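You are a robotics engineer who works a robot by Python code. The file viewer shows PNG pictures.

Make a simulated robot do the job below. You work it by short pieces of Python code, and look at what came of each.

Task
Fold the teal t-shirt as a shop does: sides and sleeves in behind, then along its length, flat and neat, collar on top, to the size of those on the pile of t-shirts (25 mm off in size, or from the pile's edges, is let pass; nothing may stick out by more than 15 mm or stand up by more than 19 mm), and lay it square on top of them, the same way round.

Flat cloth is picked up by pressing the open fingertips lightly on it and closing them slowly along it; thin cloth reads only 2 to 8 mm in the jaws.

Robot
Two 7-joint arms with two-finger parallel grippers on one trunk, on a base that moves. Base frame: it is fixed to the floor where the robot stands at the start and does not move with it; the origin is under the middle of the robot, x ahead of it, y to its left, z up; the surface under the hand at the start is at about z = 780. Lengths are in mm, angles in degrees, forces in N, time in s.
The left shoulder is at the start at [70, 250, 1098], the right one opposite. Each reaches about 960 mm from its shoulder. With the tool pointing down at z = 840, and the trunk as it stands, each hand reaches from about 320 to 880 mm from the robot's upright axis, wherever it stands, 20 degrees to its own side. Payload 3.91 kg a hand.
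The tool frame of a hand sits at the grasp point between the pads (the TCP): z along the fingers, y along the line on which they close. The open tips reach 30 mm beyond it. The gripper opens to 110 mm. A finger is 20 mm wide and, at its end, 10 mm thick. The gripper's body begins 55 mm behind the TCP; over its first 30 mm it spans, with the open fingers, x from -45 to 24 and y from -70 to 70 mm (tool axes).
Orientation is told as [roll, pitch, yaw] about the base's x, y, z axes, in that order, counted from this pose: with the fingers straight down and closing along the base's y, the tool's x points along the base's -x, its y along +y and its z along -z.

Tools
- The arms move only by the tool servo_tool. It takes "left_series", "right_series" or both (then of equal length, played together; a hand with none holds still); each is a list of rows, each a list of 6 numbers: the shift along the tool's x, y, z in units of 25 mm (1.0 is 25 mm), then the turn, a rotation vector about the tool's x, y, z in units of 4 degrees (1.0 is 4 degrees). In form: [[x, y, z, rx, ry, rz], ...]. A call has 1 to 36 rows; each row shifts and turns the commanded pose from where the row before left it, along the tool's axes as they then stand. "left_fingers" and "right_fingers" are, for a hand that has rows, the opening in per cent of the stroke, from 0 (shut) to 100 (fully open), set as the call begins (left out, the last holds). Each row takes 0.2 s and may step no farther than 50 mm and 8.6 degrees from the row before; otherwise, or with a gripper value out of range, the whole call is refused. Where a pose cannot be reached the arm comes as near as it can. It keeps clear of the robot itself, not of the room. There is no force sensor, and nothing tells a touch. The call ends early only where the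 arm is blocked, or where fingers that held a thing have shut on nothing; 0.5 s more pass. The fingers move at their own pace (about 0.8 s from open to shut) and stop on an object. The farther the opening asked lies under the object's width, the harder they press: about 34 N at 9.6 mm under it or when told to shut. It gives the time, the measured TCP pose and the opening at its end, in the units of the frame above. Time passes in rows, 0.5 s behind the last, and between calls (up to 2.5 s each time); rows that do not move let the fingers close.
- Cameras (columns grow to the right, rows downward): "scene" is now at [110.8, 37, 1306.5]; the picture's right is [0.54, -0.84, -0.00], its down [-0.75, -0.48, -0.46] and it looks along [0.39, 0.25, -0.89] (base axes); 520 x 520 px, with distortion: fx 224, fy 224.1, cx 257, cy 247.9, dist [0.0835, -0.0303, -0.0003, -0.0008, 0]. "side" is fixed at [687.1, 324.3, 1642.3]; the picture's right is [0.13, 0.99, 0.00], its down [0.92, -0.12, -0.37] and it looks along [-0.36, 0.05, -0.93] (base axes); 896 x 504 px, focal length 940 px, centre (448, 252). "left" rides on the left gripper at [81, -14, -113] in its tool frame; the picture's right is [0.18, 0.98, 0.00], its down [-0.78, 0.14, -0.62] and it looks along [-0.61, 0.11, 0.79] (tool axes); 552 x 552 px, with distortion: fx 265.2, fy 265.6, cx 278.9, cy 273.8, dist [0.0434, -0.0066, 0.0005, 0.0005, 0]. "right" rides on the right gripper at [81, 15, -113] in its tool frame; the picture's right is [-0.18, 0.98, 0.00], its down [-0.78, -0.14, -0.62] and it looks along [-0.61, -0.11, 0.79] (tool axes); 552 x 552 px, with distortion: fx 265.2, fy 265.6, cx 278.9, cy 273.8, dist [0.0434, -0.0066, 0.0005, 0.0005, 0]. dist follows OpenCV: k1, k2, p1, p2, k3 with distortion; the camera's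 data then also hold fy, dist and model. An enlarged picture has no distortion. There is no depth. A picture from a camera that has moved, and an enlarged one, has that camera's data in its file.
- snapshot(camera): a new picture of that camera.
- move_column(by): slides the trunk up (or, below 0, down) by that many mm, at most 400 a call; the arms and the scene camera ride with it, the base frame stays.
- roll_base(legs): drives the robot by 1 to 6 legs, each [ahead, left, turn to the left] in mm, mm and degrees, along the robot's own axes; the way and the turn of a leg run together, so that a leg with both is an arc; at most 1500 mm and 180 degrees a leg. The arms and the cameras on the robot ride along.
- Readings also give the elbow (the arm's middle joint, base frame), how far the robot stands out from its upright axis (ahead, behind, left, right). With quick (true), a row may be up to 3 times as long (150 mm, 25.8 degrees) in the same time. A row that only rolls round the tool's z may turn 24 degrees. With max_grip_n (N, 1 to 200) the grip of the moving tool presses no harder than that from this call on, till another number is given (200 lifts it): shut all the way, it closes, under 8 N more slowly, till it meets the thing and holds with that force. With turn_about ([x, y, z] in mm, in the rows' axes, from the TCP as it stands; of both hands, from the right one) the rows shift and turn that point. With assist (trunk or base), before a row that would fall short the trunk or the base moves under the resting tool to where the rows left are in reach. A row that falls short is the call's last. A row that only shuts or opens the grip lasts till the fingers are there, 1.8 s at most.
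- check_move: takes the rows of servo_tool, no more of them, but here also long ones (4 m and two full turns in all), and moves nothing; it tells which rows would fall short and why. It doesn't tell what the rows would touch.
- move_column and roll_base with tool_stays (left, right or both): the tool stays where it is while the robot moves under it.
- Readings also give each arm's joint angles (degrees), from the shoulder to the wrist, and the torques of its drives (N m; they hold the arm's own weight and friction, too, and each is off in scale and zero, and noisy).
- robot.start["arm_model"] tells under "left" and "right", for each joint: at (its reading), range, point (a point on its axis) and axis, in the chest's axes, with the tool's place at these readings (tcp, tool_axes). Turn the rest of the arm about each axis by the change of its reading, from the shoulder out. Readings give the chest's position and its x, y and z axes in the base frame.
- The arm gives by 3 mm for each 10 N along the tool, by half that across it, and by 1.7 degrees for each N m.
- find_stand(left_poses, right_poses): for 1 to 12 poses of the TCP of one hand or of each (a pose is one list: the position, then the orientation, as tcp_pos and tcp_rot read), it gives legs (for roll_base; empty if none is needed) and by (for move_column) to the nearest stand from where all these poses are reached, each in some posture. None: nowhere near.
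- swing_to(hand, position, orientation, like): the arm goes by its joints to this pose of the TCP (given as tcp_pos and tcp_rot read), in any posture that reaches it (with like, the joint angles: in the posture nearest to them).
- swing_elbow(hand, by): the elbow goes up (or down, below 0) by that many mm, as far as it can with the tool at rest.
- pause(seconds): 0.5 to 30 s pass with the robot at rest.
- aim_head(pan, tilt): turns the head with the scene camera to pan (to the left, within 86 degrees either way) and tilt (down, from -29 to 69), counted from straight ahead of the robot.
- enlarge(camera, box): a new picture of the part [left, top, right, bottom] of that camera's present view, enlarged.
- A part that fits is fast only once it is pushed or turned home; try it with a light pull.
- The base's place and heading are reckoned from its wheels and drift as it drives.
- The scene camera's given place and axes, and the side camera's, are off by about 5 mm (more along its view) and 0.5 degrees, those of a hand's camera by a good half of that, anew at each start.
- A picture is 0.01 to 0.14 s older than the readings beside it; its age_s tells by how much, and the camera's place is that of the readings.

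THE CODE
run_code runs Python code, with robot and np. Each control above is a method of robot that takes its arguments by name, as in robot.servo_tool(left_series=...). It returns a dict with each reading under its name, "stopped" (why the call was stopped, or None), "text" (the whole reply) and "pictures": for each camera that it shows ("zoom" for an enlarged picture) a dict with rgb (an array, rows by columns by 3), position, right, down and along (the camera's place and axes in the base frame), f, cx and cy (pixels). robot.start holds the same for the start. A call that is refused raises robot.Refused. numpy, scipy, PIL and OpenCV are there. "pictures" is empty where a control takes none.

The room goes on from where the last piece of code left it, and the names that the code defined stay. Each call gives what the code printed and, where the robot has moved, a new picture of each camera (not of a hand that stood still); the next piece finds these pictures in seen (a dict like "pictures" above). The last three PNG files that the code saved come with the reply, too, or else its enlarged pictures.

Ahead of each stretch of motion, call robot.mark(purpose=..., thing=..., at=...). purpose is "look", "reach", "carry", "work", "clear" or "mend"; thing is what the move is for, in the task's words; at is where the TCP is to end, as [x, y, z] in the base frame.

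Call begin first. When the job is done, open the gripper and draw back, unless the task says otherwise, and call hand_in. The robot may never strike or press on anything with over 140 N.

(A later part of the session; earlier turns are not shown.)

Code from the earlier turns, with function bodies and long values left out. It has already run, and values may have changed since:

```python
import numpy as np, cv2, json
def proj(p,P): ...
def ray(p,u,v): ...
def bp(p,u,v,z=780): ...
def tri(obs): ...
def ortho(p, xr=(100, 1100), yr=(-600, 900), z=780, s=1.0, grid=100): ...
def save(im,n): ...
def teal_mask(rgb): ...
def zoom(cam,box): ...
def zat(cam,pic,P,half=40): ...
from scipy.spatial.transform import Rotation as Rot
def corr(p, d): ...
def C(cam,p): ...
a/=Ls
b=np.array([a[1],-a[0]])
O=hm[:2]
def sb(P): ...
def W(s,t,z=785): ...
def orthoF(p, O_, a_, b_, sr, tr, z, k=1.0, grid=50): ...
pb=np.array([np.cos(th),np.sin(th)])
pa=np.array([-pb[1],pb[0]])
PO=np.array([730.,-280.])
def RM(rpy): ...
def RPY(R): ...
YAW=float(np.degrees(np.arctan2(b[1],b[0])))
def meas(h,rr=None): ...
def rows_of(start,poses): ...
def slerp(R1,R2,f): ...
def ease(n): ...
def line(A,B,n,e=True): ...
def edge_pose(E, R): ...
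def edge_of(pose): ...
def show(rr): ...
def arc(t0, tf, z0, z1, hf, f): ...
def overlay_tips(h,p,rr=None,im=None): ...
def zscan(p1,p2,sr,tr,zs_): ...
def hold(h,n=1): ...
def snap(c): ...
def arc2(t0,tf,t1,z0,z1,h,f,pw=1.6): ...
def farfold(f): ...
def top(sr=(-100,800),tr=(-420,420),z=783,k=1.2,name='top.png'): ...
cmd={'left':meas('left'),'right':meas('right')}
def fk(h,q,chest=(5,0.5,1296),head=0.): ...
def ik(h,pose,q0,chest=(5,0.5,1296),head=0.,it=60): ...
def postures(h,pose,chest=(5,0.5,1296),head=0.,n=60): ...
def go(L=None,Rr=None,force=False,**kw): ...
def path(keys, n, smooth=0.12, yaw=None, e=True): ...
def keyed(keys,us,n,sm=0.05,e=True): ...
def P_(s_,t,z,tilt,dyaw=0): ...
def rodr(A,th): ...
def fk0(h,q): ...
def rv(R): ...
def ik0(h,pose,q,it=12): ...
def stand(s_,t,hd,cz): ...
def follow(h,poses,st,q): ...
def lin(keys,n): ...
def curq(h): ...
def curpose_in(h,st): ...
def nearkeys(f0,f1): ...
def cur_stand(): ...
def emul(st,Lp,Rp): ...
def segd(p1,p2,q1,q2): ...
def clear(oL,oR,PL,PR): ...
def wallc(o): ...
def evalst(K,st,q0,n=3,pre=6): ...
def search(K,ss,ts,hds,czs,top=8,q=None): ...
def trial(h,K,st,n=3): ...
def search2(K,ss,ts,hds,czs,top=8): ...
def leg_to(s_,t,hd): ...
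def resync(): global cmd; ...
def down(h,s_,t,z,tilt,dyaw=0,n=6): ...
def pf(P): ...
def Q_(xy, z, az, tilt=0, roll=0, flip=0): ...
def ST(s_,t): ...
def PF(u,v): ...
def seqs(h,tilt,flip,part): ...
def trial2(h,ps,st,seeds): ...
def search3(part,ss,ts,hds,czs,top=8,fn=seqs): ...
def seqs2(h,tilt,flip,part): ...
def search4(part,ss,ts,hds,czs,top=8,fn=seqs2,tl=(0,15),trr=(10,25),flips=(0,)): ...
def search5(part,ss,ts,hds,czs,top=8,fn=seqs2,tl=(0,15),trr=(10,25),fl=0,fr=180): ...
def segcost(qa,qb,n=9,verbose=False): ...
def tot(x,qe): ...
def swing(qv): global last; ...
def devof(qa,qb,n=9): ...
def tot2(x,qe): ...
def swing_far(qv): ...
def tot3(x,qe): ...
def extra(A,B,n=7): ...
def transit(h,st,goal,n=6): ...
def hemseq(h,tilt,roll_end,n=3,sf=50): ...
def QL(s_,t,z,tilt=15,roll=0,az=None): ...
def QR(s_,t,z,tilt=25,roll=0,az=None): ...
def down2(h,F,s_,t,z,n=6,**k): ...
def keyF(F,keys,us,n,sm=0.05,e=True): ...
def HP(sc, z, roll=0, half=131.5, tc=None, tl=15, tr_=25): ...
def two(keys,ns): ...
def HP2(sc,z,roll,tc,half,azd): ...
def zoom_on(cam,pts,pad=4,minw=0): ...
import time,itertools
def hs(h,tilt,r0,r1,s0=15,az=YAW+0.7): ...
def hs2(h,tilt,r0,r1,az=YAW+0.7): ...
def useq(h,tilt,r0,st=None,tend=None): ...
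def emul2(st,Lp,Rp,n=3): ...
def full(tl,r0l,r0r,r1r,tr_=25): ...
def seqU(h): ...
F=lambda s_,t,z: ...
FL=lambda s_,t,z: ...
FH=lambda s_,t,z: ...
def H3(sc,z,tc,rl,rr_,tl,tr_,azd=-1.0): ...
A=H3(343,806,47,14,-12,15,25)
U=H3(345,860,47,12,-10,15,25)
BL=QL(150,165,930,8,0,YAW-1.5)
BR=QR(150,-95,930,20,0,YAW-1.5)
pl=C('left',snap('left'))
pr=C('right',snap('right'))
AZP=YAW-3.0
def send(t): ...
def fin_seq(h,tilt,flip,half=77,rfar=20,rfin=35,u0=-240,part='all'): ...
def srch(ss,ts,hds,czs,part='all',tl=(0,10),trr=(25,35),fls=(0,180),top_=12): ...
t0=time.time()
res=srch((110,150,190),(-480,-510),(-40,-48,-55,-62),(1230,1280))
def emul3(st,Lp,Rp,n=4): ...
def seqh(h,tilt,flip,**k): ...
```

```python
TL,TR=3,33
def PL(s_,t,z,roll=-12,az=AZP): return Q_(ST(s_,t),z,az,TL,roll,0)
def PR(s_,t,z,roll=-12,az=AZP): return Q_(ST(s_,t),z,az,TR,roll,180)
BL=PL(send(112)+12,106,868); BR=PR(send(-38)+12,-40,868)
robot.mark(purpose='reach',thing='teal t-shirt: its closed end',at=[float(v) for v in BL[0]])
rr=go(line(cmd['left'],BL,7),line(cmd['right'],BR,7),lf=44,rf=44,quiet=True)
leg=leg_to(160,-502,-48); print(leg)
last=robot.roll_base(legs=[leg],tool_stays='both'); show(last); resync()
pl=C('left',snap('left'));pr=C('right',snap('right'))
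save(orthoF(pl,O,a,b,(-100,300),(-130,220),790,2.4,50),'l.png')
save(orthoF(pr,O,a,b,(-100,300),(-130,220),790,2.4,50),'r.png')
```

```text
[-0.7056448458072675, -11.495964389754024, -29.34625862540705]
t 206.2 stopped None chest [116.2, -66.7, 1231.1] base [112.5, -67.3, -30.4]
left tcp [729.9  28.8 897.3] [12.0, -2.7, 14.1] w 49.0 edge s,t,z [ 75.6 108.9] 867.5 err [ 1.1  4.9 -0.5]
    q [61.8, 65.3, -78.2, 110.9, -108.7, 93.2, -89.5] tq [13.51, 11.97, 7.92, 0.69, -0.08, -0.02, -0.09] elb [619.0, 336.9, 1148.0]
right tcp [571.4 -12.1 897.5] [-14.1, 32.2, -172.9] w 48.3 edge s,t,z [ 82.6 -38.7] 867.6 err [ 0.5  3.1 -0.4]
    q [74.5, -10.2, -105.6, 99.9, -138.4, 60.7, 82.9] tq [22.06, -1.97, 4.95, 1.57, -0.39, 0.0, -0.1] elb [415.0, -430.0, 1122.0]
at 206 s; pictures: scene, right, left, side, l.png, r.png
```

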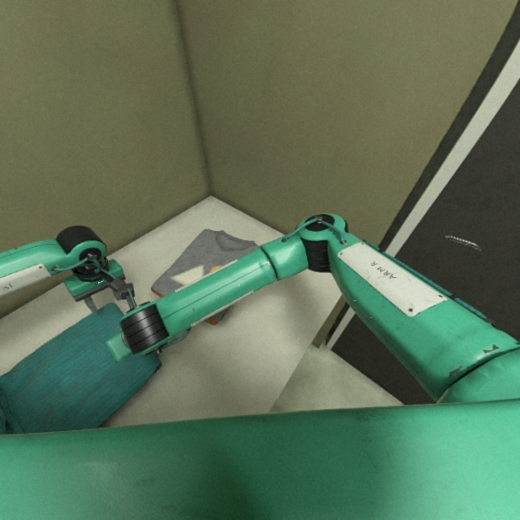

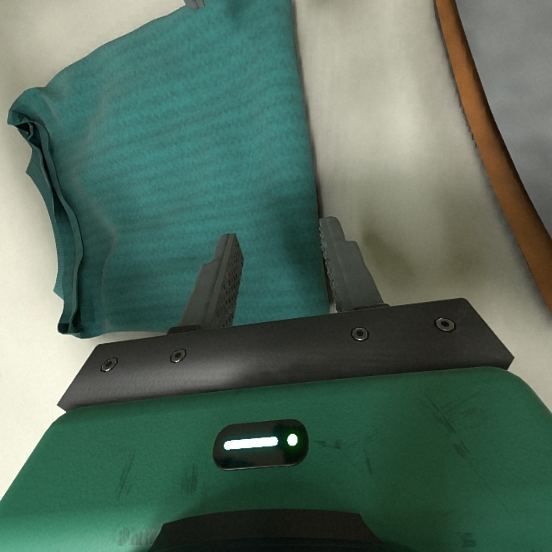

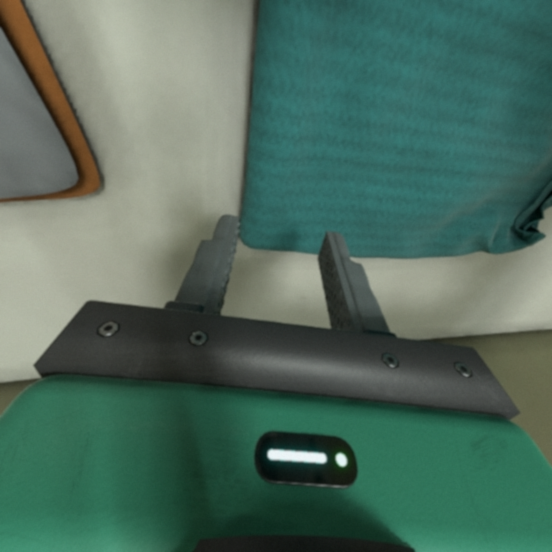

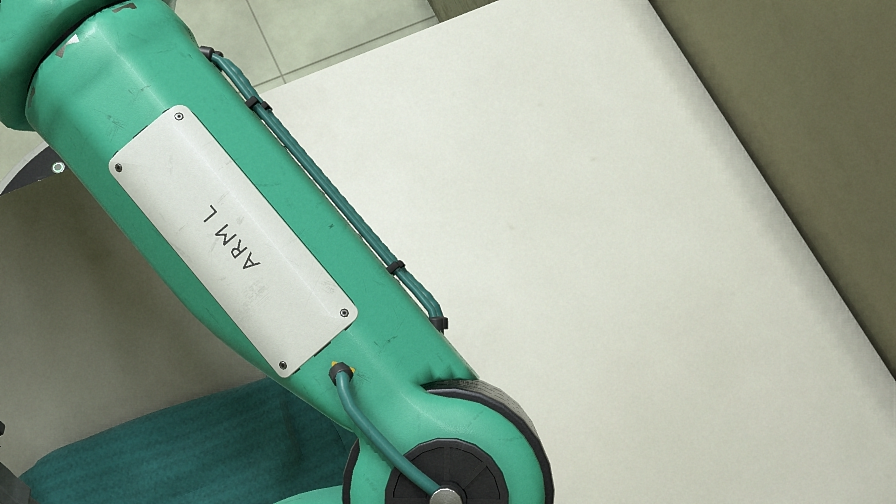

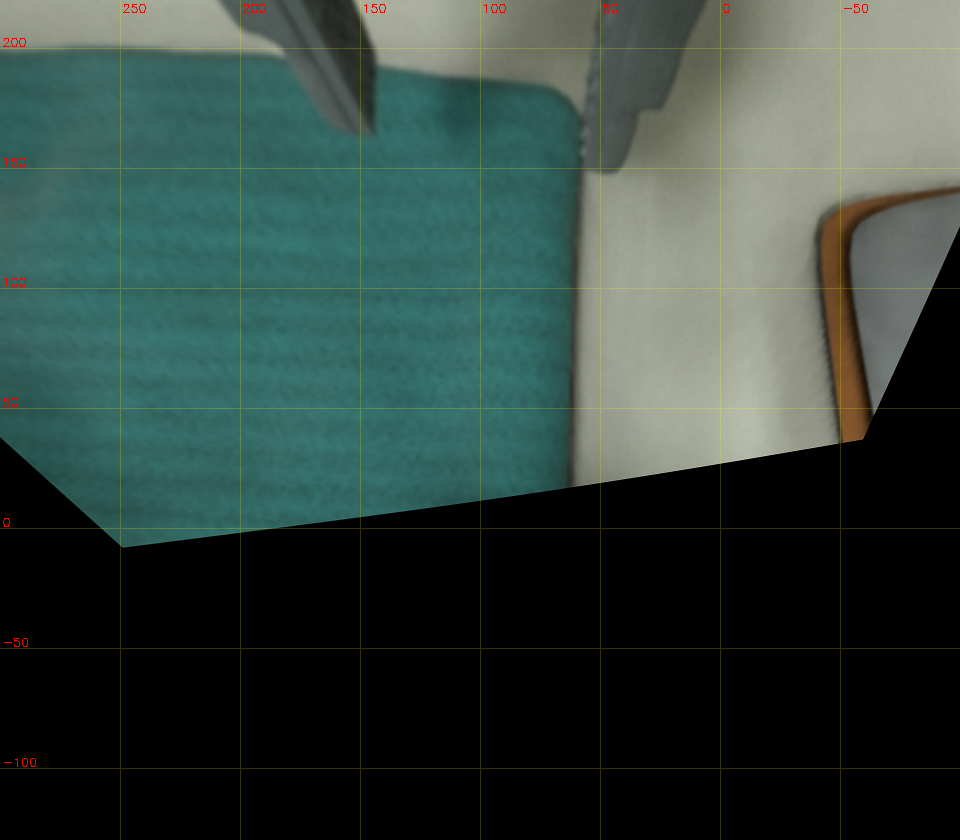

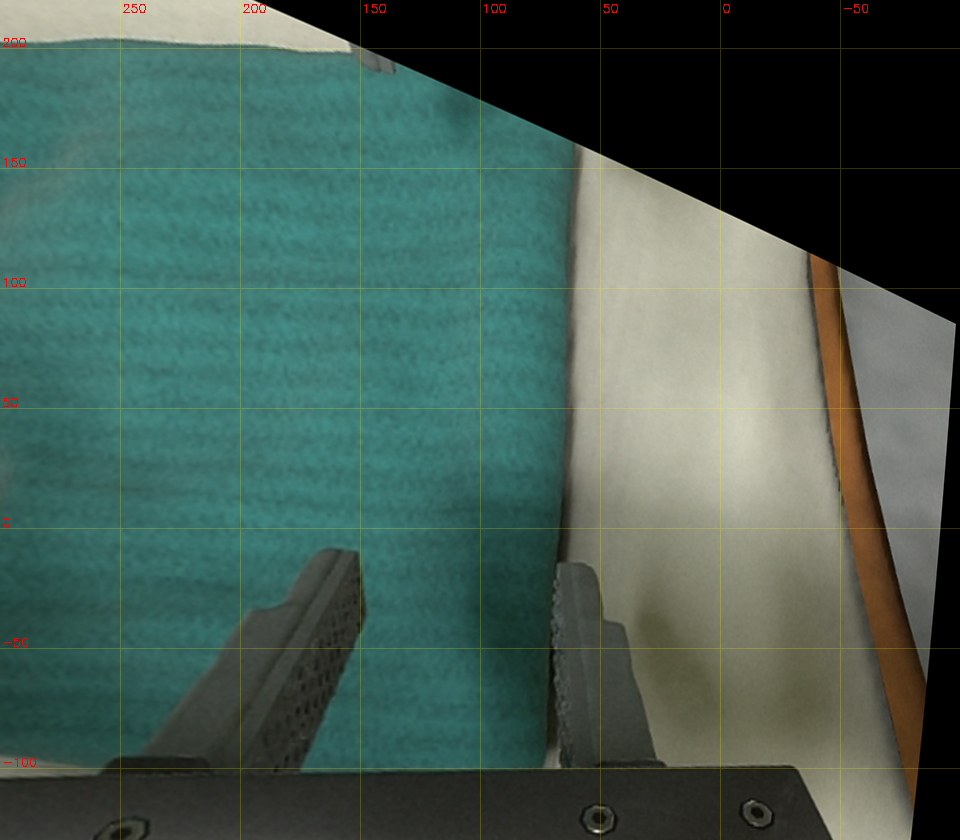

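```python
L=down2('left',PL,71,106,784.5,7); R=down2('right',PR,80,-40,782,7)
rr=go(L,R)
zl=zoom('left',[150,110,410,370]); save(cv2.resize(zl['rgb'],(780,780),interpolation=cv2.INTER_CUBIC),'l.png')
zr=zoom('right',[150,110,410,370]); save(cv2.resize(zr['rgb'],(780,780),interpolation=cv2.INTER_CUBIC),'r.png')
```

```text
t 208.0 stopped None chest [114.8, -66.9, 1231.5] base [112.5, -67.3, -30.3]
left tcp [728.5  23.8 817.6] [11.9, -3.3, 13.7] w 48.3 edge s,t,z [ 71.2 105.9] 787.7 err [-0.4  0.2  3.3]
    q [55.7, 61.3, -81.4, 105.0, -115.2, 85.5, -89.4] tq [10.42, 11.12, 5.82, 0.44, 0.25, -0.79, -0.12] elb [619.9, 321.2, 1116.1]
right tcp [570.7 -14.7 814.4] [-13.9, 32.4, -173.2] w 47.9 edge s,t,z [ 80.1 -40. ] 784.5 err [-0.2  0.2  2.5]
    q [67.0, -10.4, -111.6, 93.0, -146.3, 55.2, 83.7] tq [18.68, -2.54, 1.53, 2.06, 0.15, 0.16, 0.06] elb [398.9, -420.1, 1073.0]
at 208 s; pictures: scene, right, left, side, l.png, r.png
```

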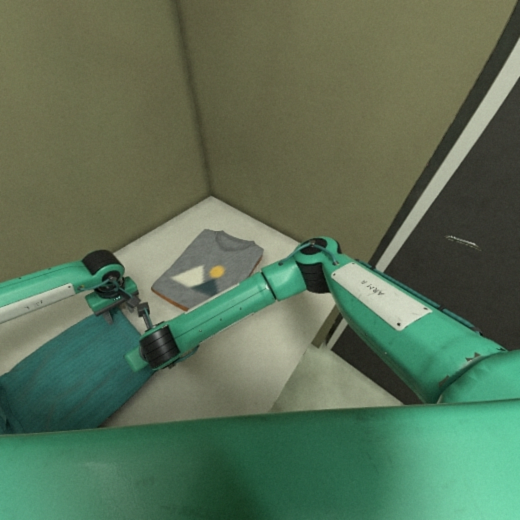

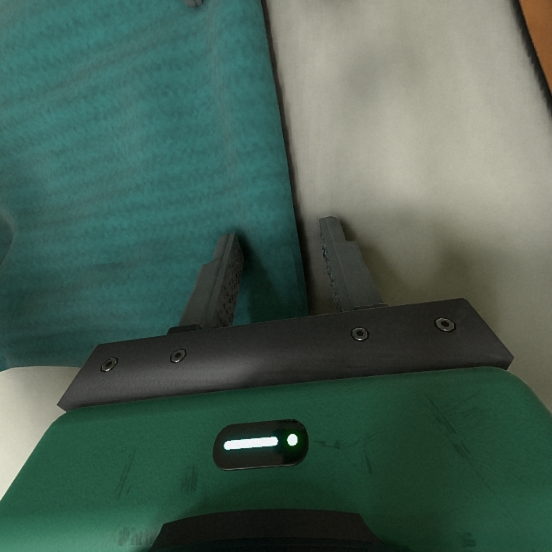

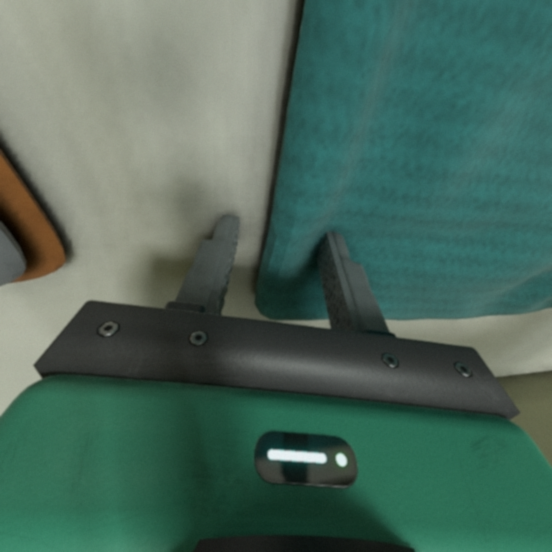

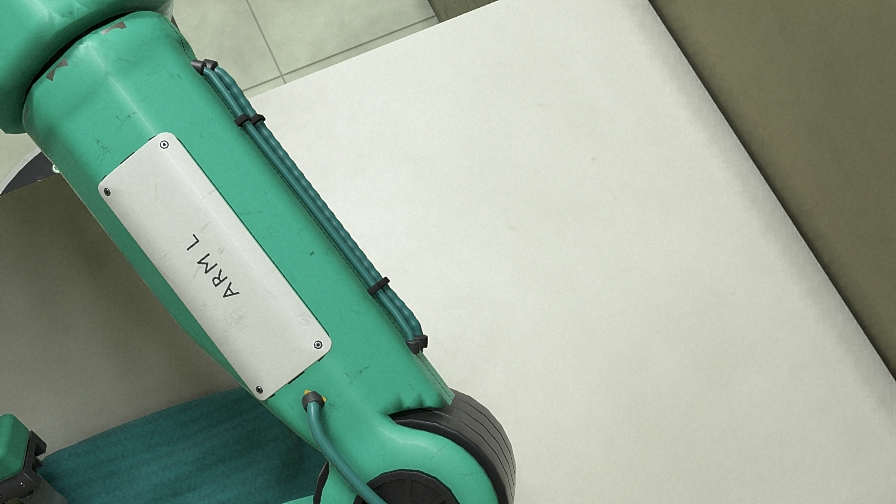

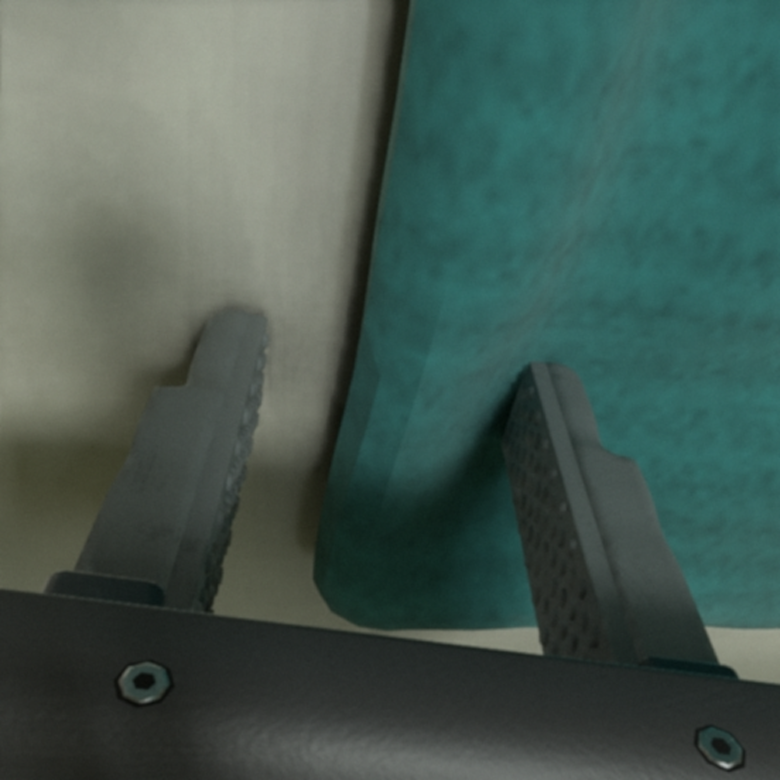

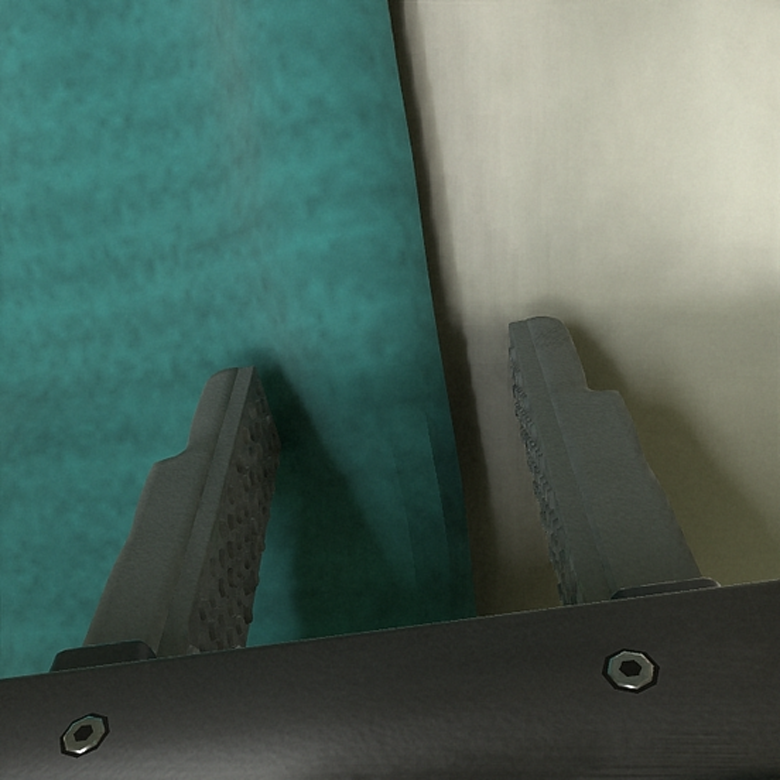

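```python
BL=PL(91,107,787.5); BR=PR(100,-39,785)
rr=go(line(cmd['left'],BL,4,False)+[BL]*4,line(cmd['right'],BR,4,False)+[BR]*4,lf=0,rf=0,max_grip_n=20,quiet=True); print(rr['left_grip_width'],rr['right_grip_width'])
UL=PL(91,107,822,-8); UR=PR(100,-39,820,-8)
robot.mark(purpose='carry',thing='teal t-shirt: lift it by the closed end',at=[float(v) for v in UL[0]])
rr=go(line(BL,UL,4),line(BR,UR,4),max_grip_n=200)
zl=zoom('left',[130,60,430,360]); save(cv2.resize(zl['rgb'],(800,800),interpolation=cv2.INTER_CUBIC),'l.png')
zr=zoom('right',[130,60,430,360]); save(cv2.resize(zr['rgb'],(800,800),interpolation=cv2.INTER_CUBIC),'r.png')
z1=zoom('scene',[60,270,200,410]); save(cv2.resize(z1['rgb'],(900,900),interpolation=cv2.INTER_CUBIC),'s.png')
```

```text
8.5 7.1
t 211.7 stopped None chest [116.1, -66.6, 1231.1] base [112.5, -67.3, -30.4]
left tcp [722.9  45.5 852.8] [8.0, -3.1, 13.8] w 6.8 edge s,t,z [ 91.6 106.7] 822.6 err [-0.5  0.5  0.6]
    q [56.3, 68.0, -79.0, 111.3, -112.8, 83.5, -90.6] tq [12.67, 12.88, 7.54, 0.78, -0.12, -0.04, -0.09] elb [603.1, 356.0, 1142.1]
right tcp [565.5   6.1 849.7] [-9.8, 32.5, -171.1] w 7.1 edge s,t,z [ 99.7 -39.1] 819.4 err [ 0.1 -0.4 -0.6]
    q [70.0, -14.2, -109.8, 94.8, -143.3, 62.3, 84.0] tq [20.58, -3.14, 4.44, 2.73, -0.47, 0.2, -0.05] elb [413.0, -398.0, 1094.0]
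at 212 s; pictures: scene, right, left, side, l.png, r.png, s.png
```

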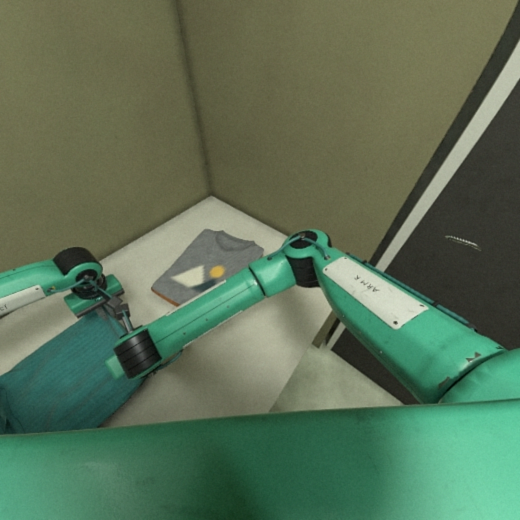

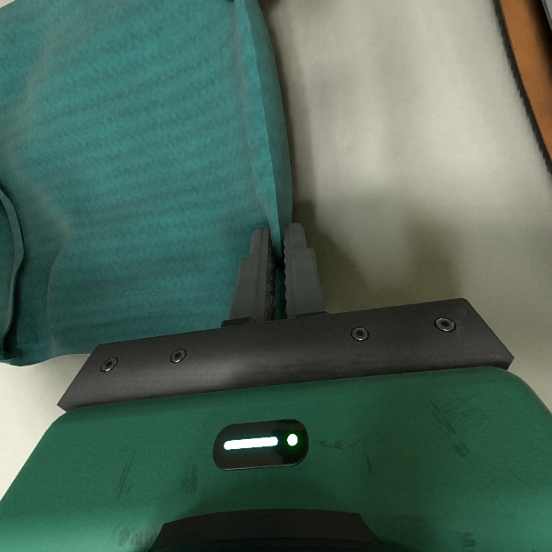

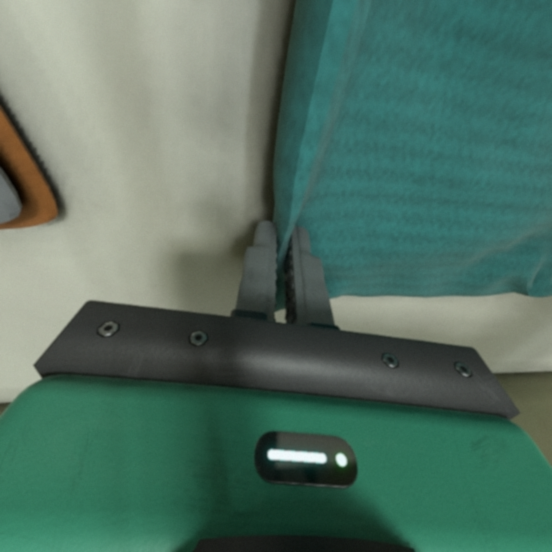

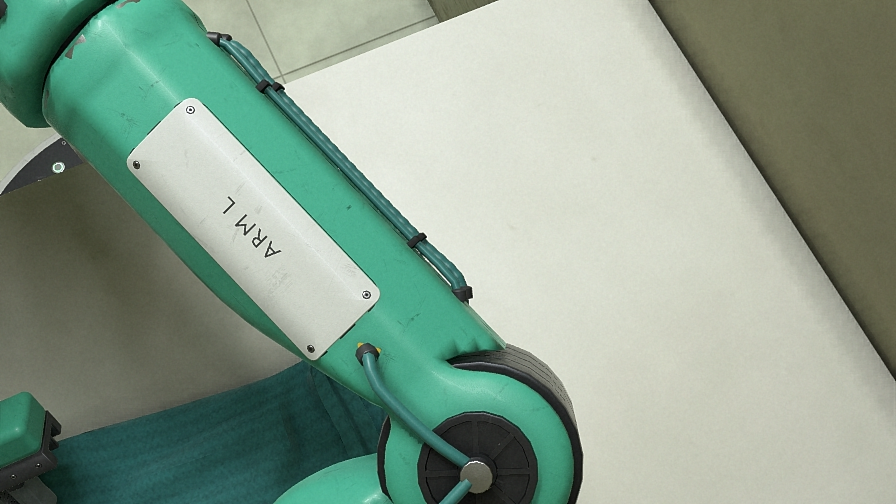

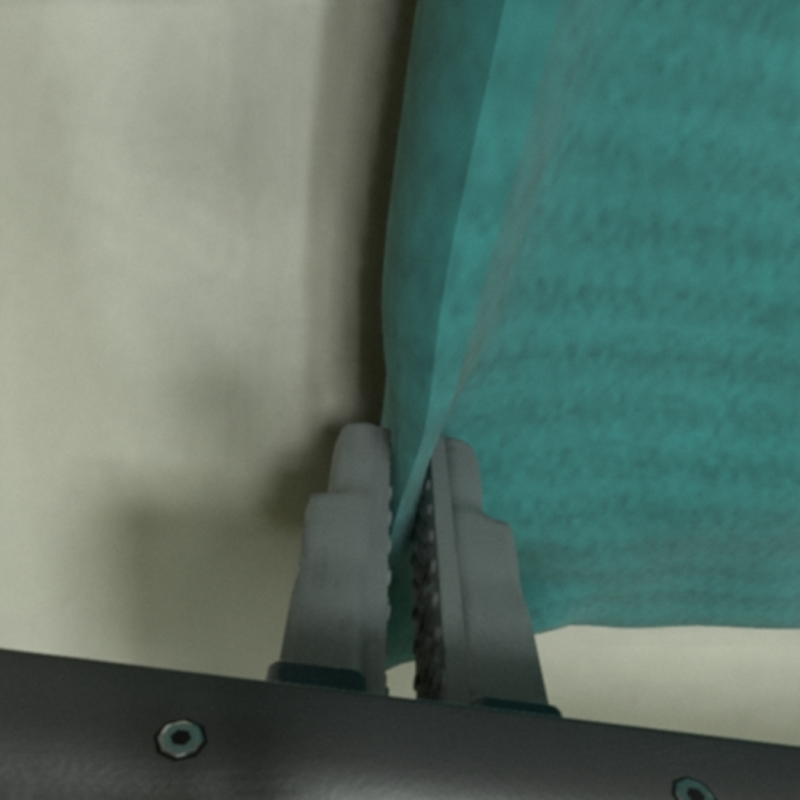

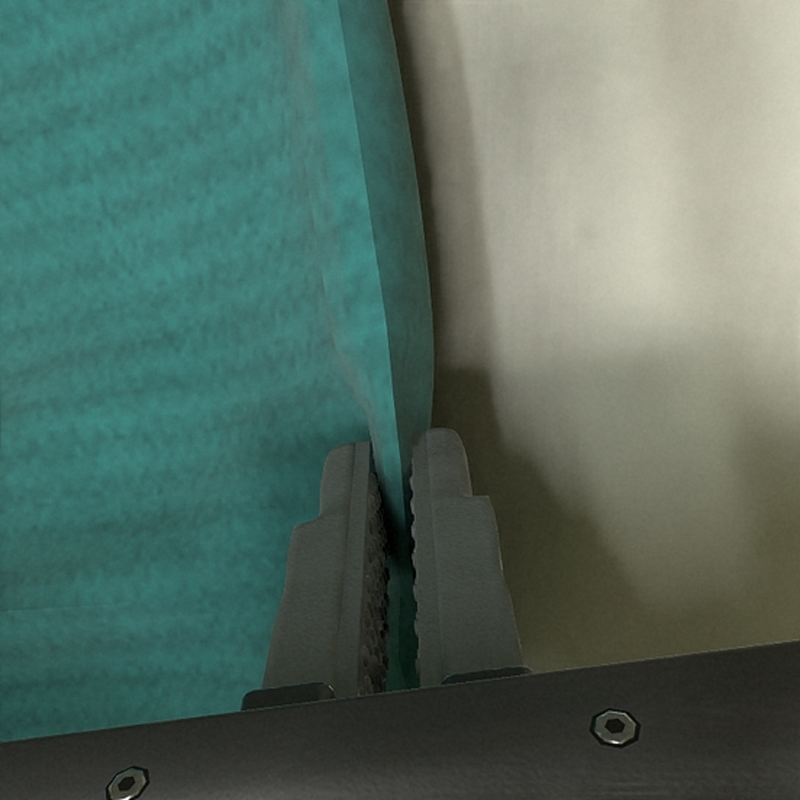

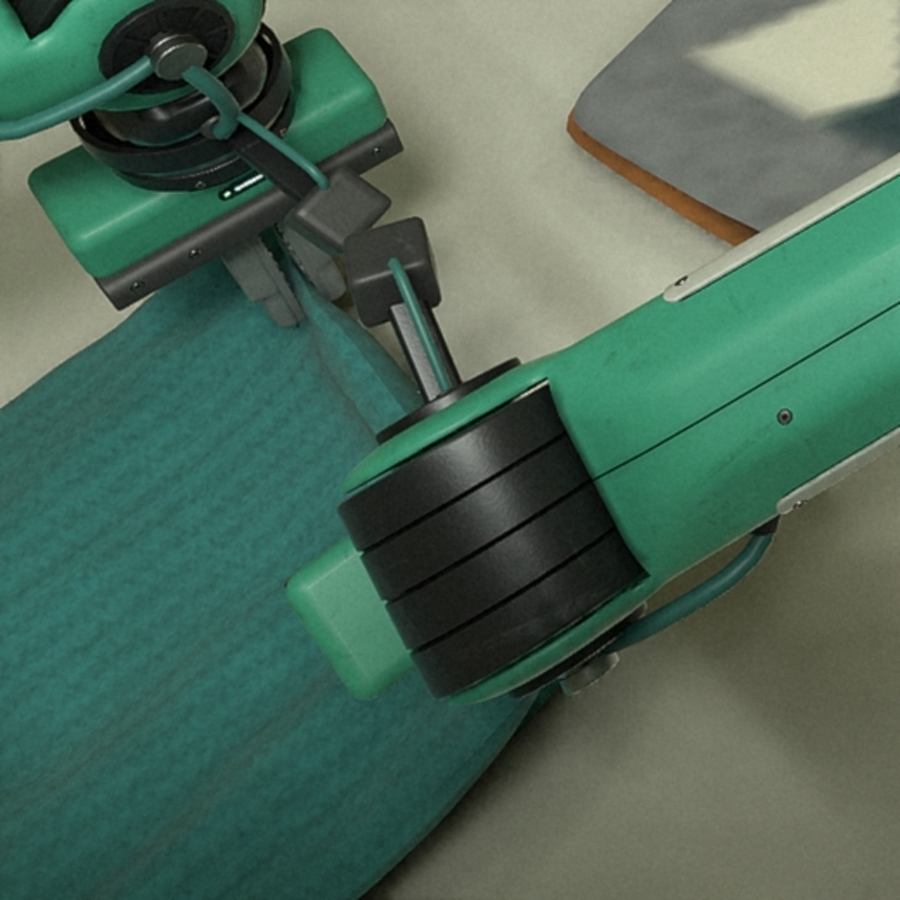

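```python
zs=zoom_on('scene',[np.r_[PF(u,v),812] for u in (-210,190) for v in (-150,150)])
save(orthoF(zs,PO,pa,pb,(-230,220),(-190,190),812,2,50),'s.png')
save(np.hstack([orthoF(p_,PO,pa,pb,(60,260),(-190,190),812,2,50) for p_ in (pl,pr)]),'l.png')
print(np.round(sb(PF(-240,-75))),np.round(sb(PF(-240,75))),np.round(sb(PF(135,0))))
```

```text
[-477.    6.] [-443.  152.] [-95.  -4.]
at 212 s; pictures: s.png, l.png
```

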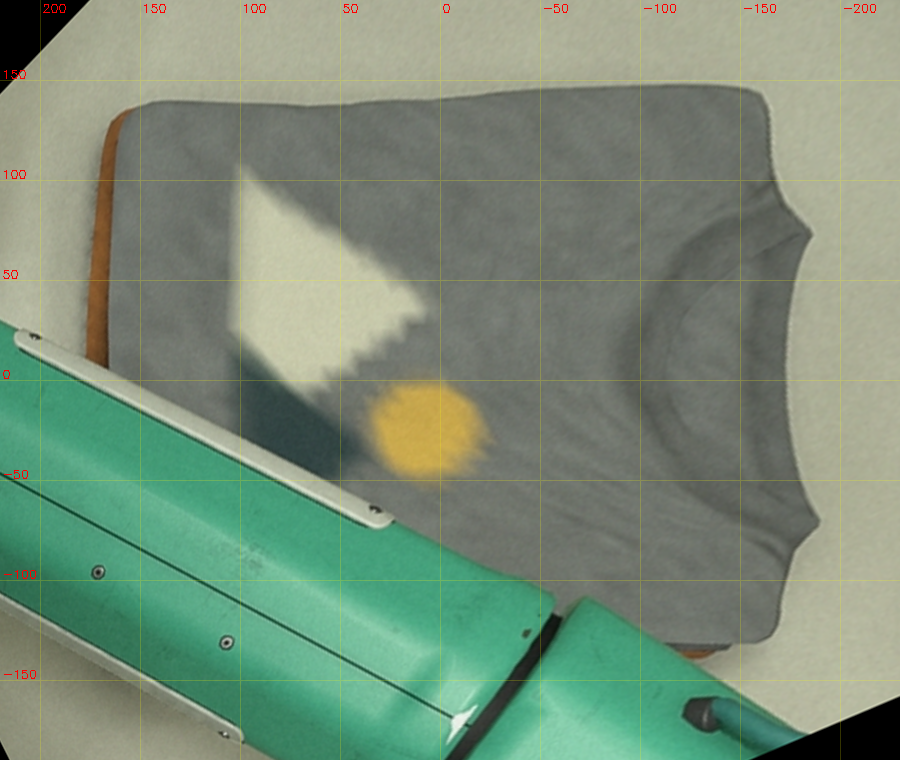

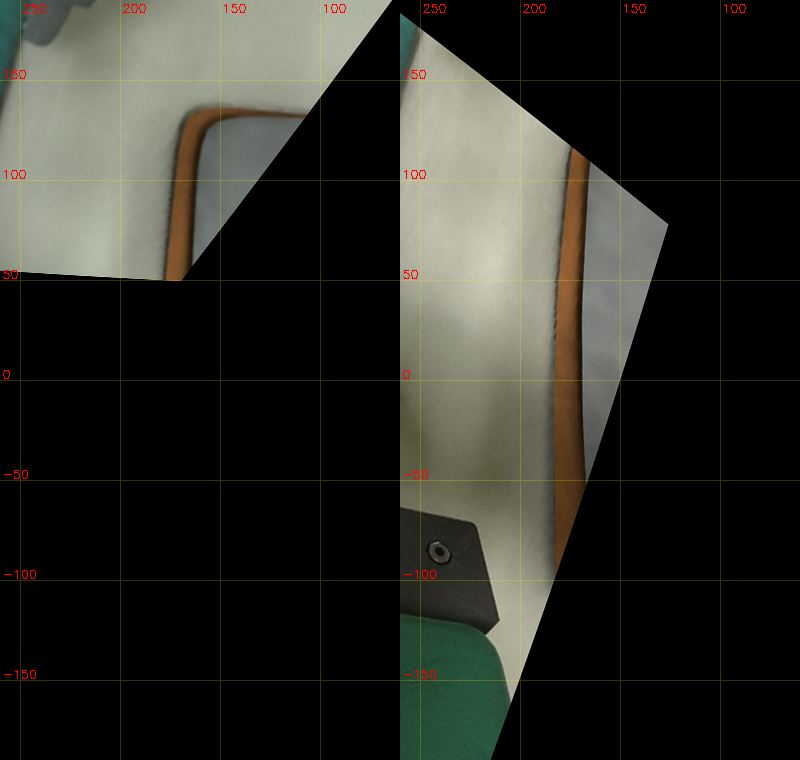

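```python
def HH(x,y,z,az,roll):
    c=np.array([x,y]); d=np.array([np.cos(np.radians(az)),np.sin(np.radians(az))])
    return Q_(c+73*d,z,az,TL,roll,0),Q_(c-73*d,z,az,TR,roll,180)
def HPF(u,z,roll,v=-2.5,az=30): return HH(*PF(u,v),z,az,roll)
m0=0.5*(edge_of(cmd['left'])+edge_of(cmd['right'])); print(sb(m0),m0[2])
keys=[(*m0[:2],821,AZP,-8),(*ST(85,34),1120,AZP,0),(*ST(55,33),1168,AZP+1,3),(*PF(-60,-2.5),1168,30,17)]
P=keyF(HH,keys,[0,0.5,0.59,1],32,0.06)
L=[p[0] for p in P];R=[p[1] for p in P]
ext=[HPF(-240,1165,24),HPF(135,845,35)]
print(go(L[3::4]+[e[0] for e in ext],R[3::4]+[e[1] for e in ext],check=True))
robot.mark(purpose='carry',thing='teal t-shirt: onto the pile',at=[float(v) for v in L[-1][0]])
rr=go(L,R); print(sb(np.array(rr['right_elbow'])))
```

```text
[95.5 34. ] 821.0
every row is in reach
t 219.5 stopped None chest [116.6, -69.5, 1229.9] base [112.5, -67.3, -30.4]
left tcp [ 823.  -285.5 1197.4] [-17.0, -2.9, 30.9] w 6.5 edge s,t,z [-269.4  106.6] 1168.2 err [-0.9 -0.7  0.2]
    q [93.6, 30.8, -72.4, 79.6, -99.2, 94.4, -71.9] tq [24.29, 3.2, 8.83, -1.05, -0.28, -0.66, 0.01] elb [697.1, 98.9, 1258.0]
right tcp [ 682.3 -366.2 1197. ] [20.2, 31.4, -139.2] w 7.1 edge s,t,z [-301.5  -35.6] 1167.8 err [-1.  -0.3 -0.3]
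    q [95.1, 22.4, -78.2, 98.3, -107.6, 74.8, 12.3] tq [29.37, 1.4, 5.45, -2.22, -0.43, -0.32, -0.12] elb [302.0, -623.9, 1267.9]
[-428.5 -484.8]
at 220 s; pictures: scene, right, left, side
```

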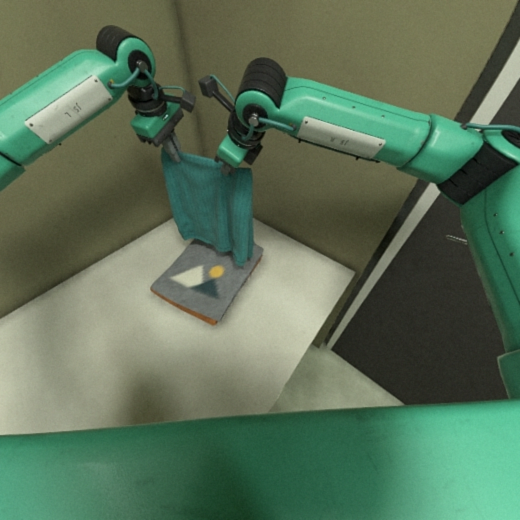

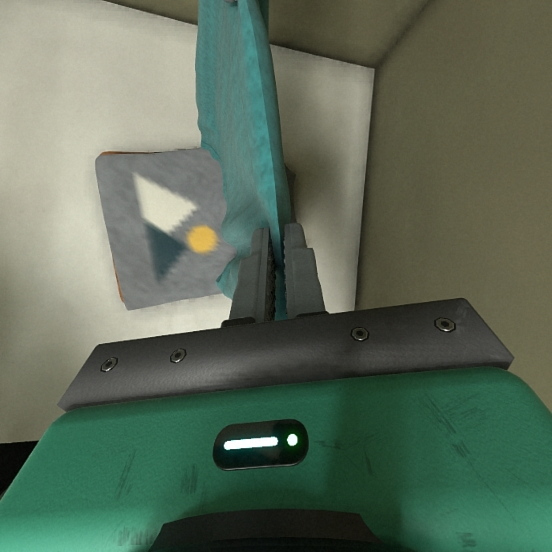

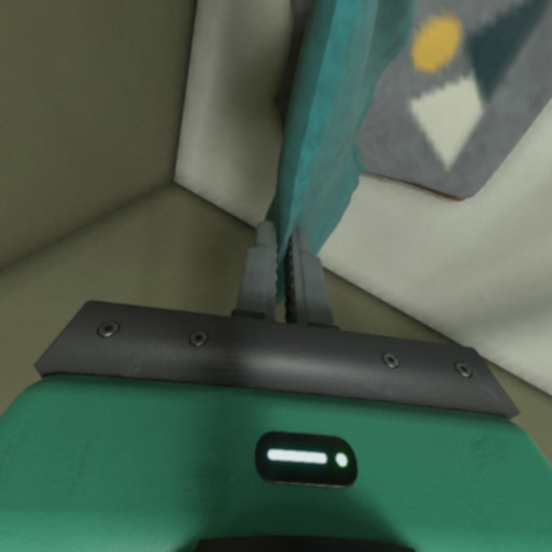

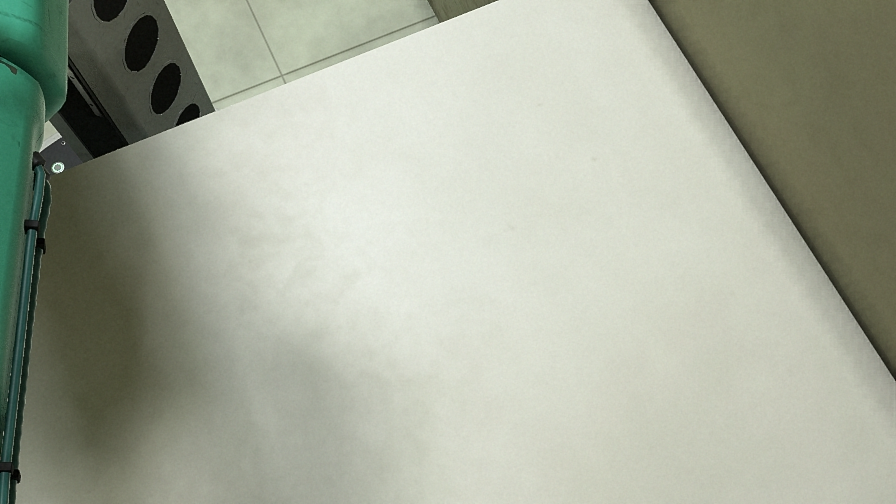

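```python
z1=zoom('scene',[140,135,285,280]); save(cv2.resize(z1['rgb'],(1040,1040),interpolation=cv2.INTER_CUBIC),'s.png'); zS=C('scene',z1)
zr=zoom('right',[80,100,320,340]); save(cv2.resize(zr['rgb'],(900,900),interpolation=cv2.INTER_CUBIC),'r.png'); zR=C('right',zr)
def vertF(p,u,vr,zr_,k=2,grid=50):
    vs=np.arange(vr[1],vr[0],-1/k); zs2=np.arange(zr_[1],zr_[0],-1/k); Z,V=np.meshgrid(zs2,vs,indexing='ij')
    XY=PO+u*pa+V[...,None]*pb; uv=proj(p,np.concatenate([XY,Z[...,None]],-1)).astype(np.float32)
    im=cv2.remap(np.ascontiguousarray(p['rgb']),uv[...,0],uv[...,1],cv2.INTER_CUBIC)
    for z in range(int(np.ceil(zr_[0]/grid)*grid),zr_[1],grid):
        r=int((zr_[1]-z)*k); cv2.line(im,(0,r),(im.shape[1],r),(200,200,0),1); cv2.putText(im,str(z),(2,r-2),0,0.4,(255,0,0),1)
    for v in range(int(np.ceil(vr[0]/grid)*grid),vr[1],grid):
        c=int((vr[1]-v)*k); cv2.line(im,(c,0),(c,im.shape[0]),(200,200,0),1); cv2.putText(im,str(v),(c+2,12),0,0.4,(255,0,0),1)
    return im
save(vertF(zS,-58,(-200,200),(780,1230)),'v.png')
```

```text
at 221 s; pictures: s.png, r.png, v.png
```

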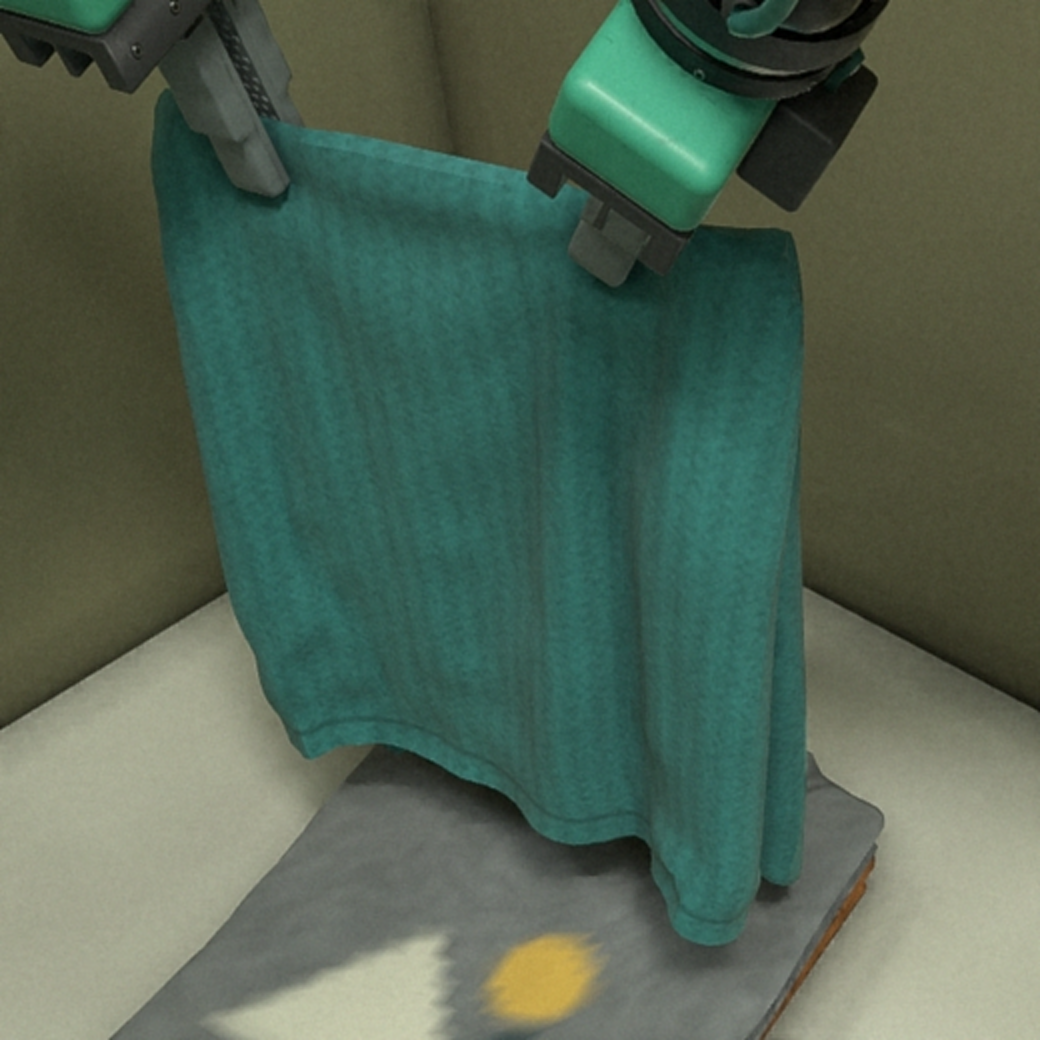

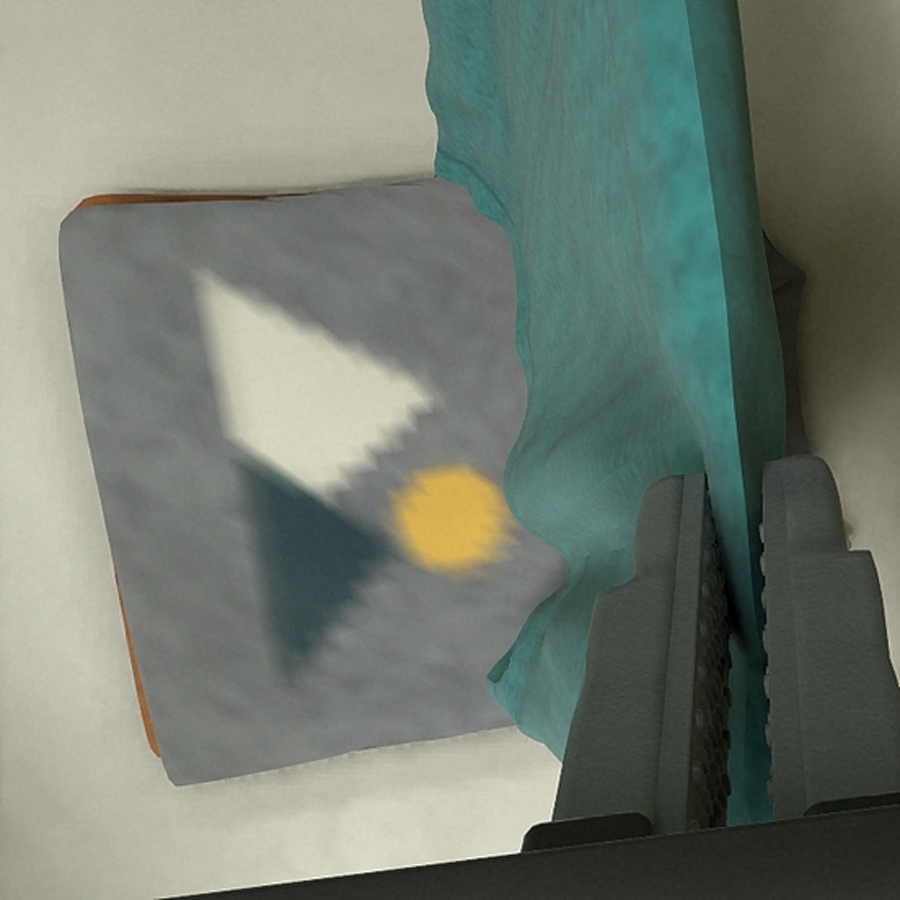

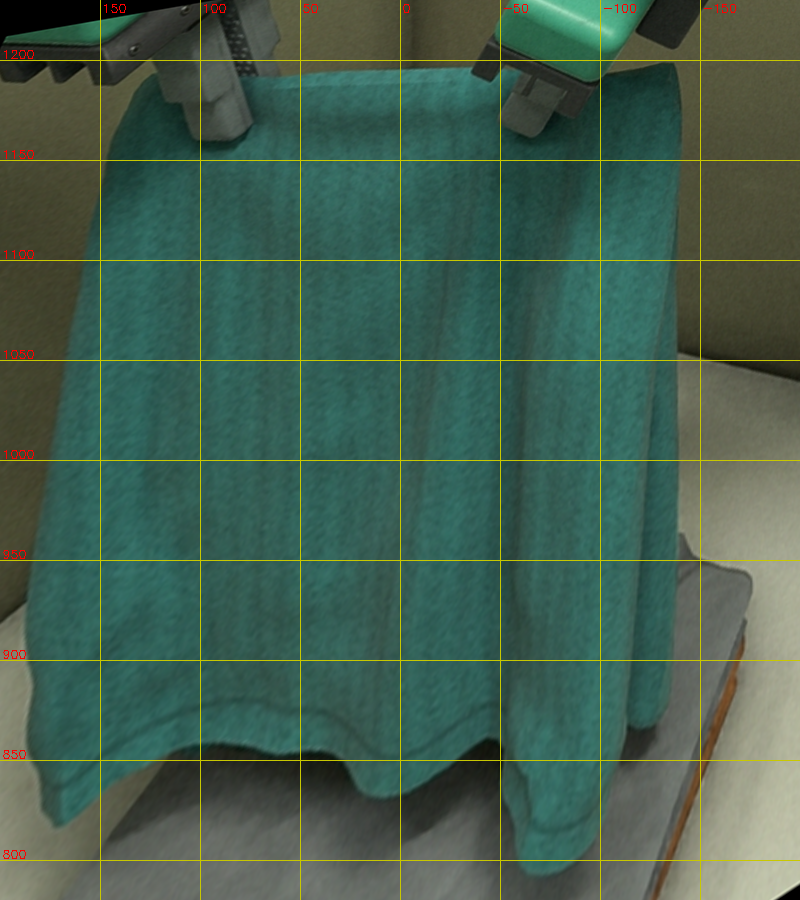

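```python
A=HPF(-243,1162,24)
L1=line(cmd['left'],A[0],12);R1=line(cmd['right'],A[1],12)
keys=[(-243,1162,24),(-238,1118,25),(-70,990,32)]
P=keyF(HPF,keys,[0,0.2,1],17,0.05)
L=L1+[p[0] for p in P];R=R1+[p[1] for p in P]
oR=follow('right',R,cur_stand(),curq('right')); oL=follow('left',L,cur_stand(),curq('left')); print('wall',wallc(oR),wallc(oL))
for rf_ in (40,48,55):
    E=HPF(135,838,rf_); print(rf_,go(L[3::4]+[E[0]],R[3::4]+[E[1]],check=True)[:150])
assert wallc(oR)>25
rr=go(L,R); print(sb(np.array(rr['right_elbow'])))
z1=zoom('scene',[140,170,285,315]); save(cv2.resize(z1['rgb'],(1040,1040),interpolation=cv2.INTER_CUBIC),'s.png')
pr=C('right',snap('right')); pl=C('left',snap('left'))
save(np.hstack([orthoF(p_,PO,pa,pb,(-300,20),(-190,190),820,1.6,50) for p_ in (pl,pr)]),'r.png')
```

```text
wall 48.4916791986949 144.52874063338618
40 every row is in reach
48 every row is in reach
55 every row is in reach
t 227.2 stopped None chest [116.6, -69.0, 1230.6] base [112.5, -67.3, -30.4]
left tcp [ 824.1 -287.8 1015.8] [-32.0, -2.3, 31.8] w 6.5 edge s,t,z [-278.5  110.5] 990.1 err [-0.2 -0.  -0. ]
    q [76.5, 39.0, -78.0, 92.2, -116.2, 65.4, -64.0] tq [22.84, 4.26, 9.32, 0.02, -0.27, -0.84, -0.1] elb [688.9, 159.0, 1158.9]
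right tcp [ 684.5 -368.9 1015.9] [36.7, 27.4, -131.0] w 7.1 edge s,t,z [-311.8  -32.8] 989.9 err [-0.1 -0.6 -0.1]
    q [80.7, 22.3, -90.6, 103.5, -140.8, 68.3, 20.4] tq [28.72, 0.57, 5.43, 0.16, -0.5, -0.08, -0.2] elb [301.1, -620.8, 1170.0]
[-425.3 -484.7]
at 228 s; pictures: scene, right, left, side, s.png, r.png
```

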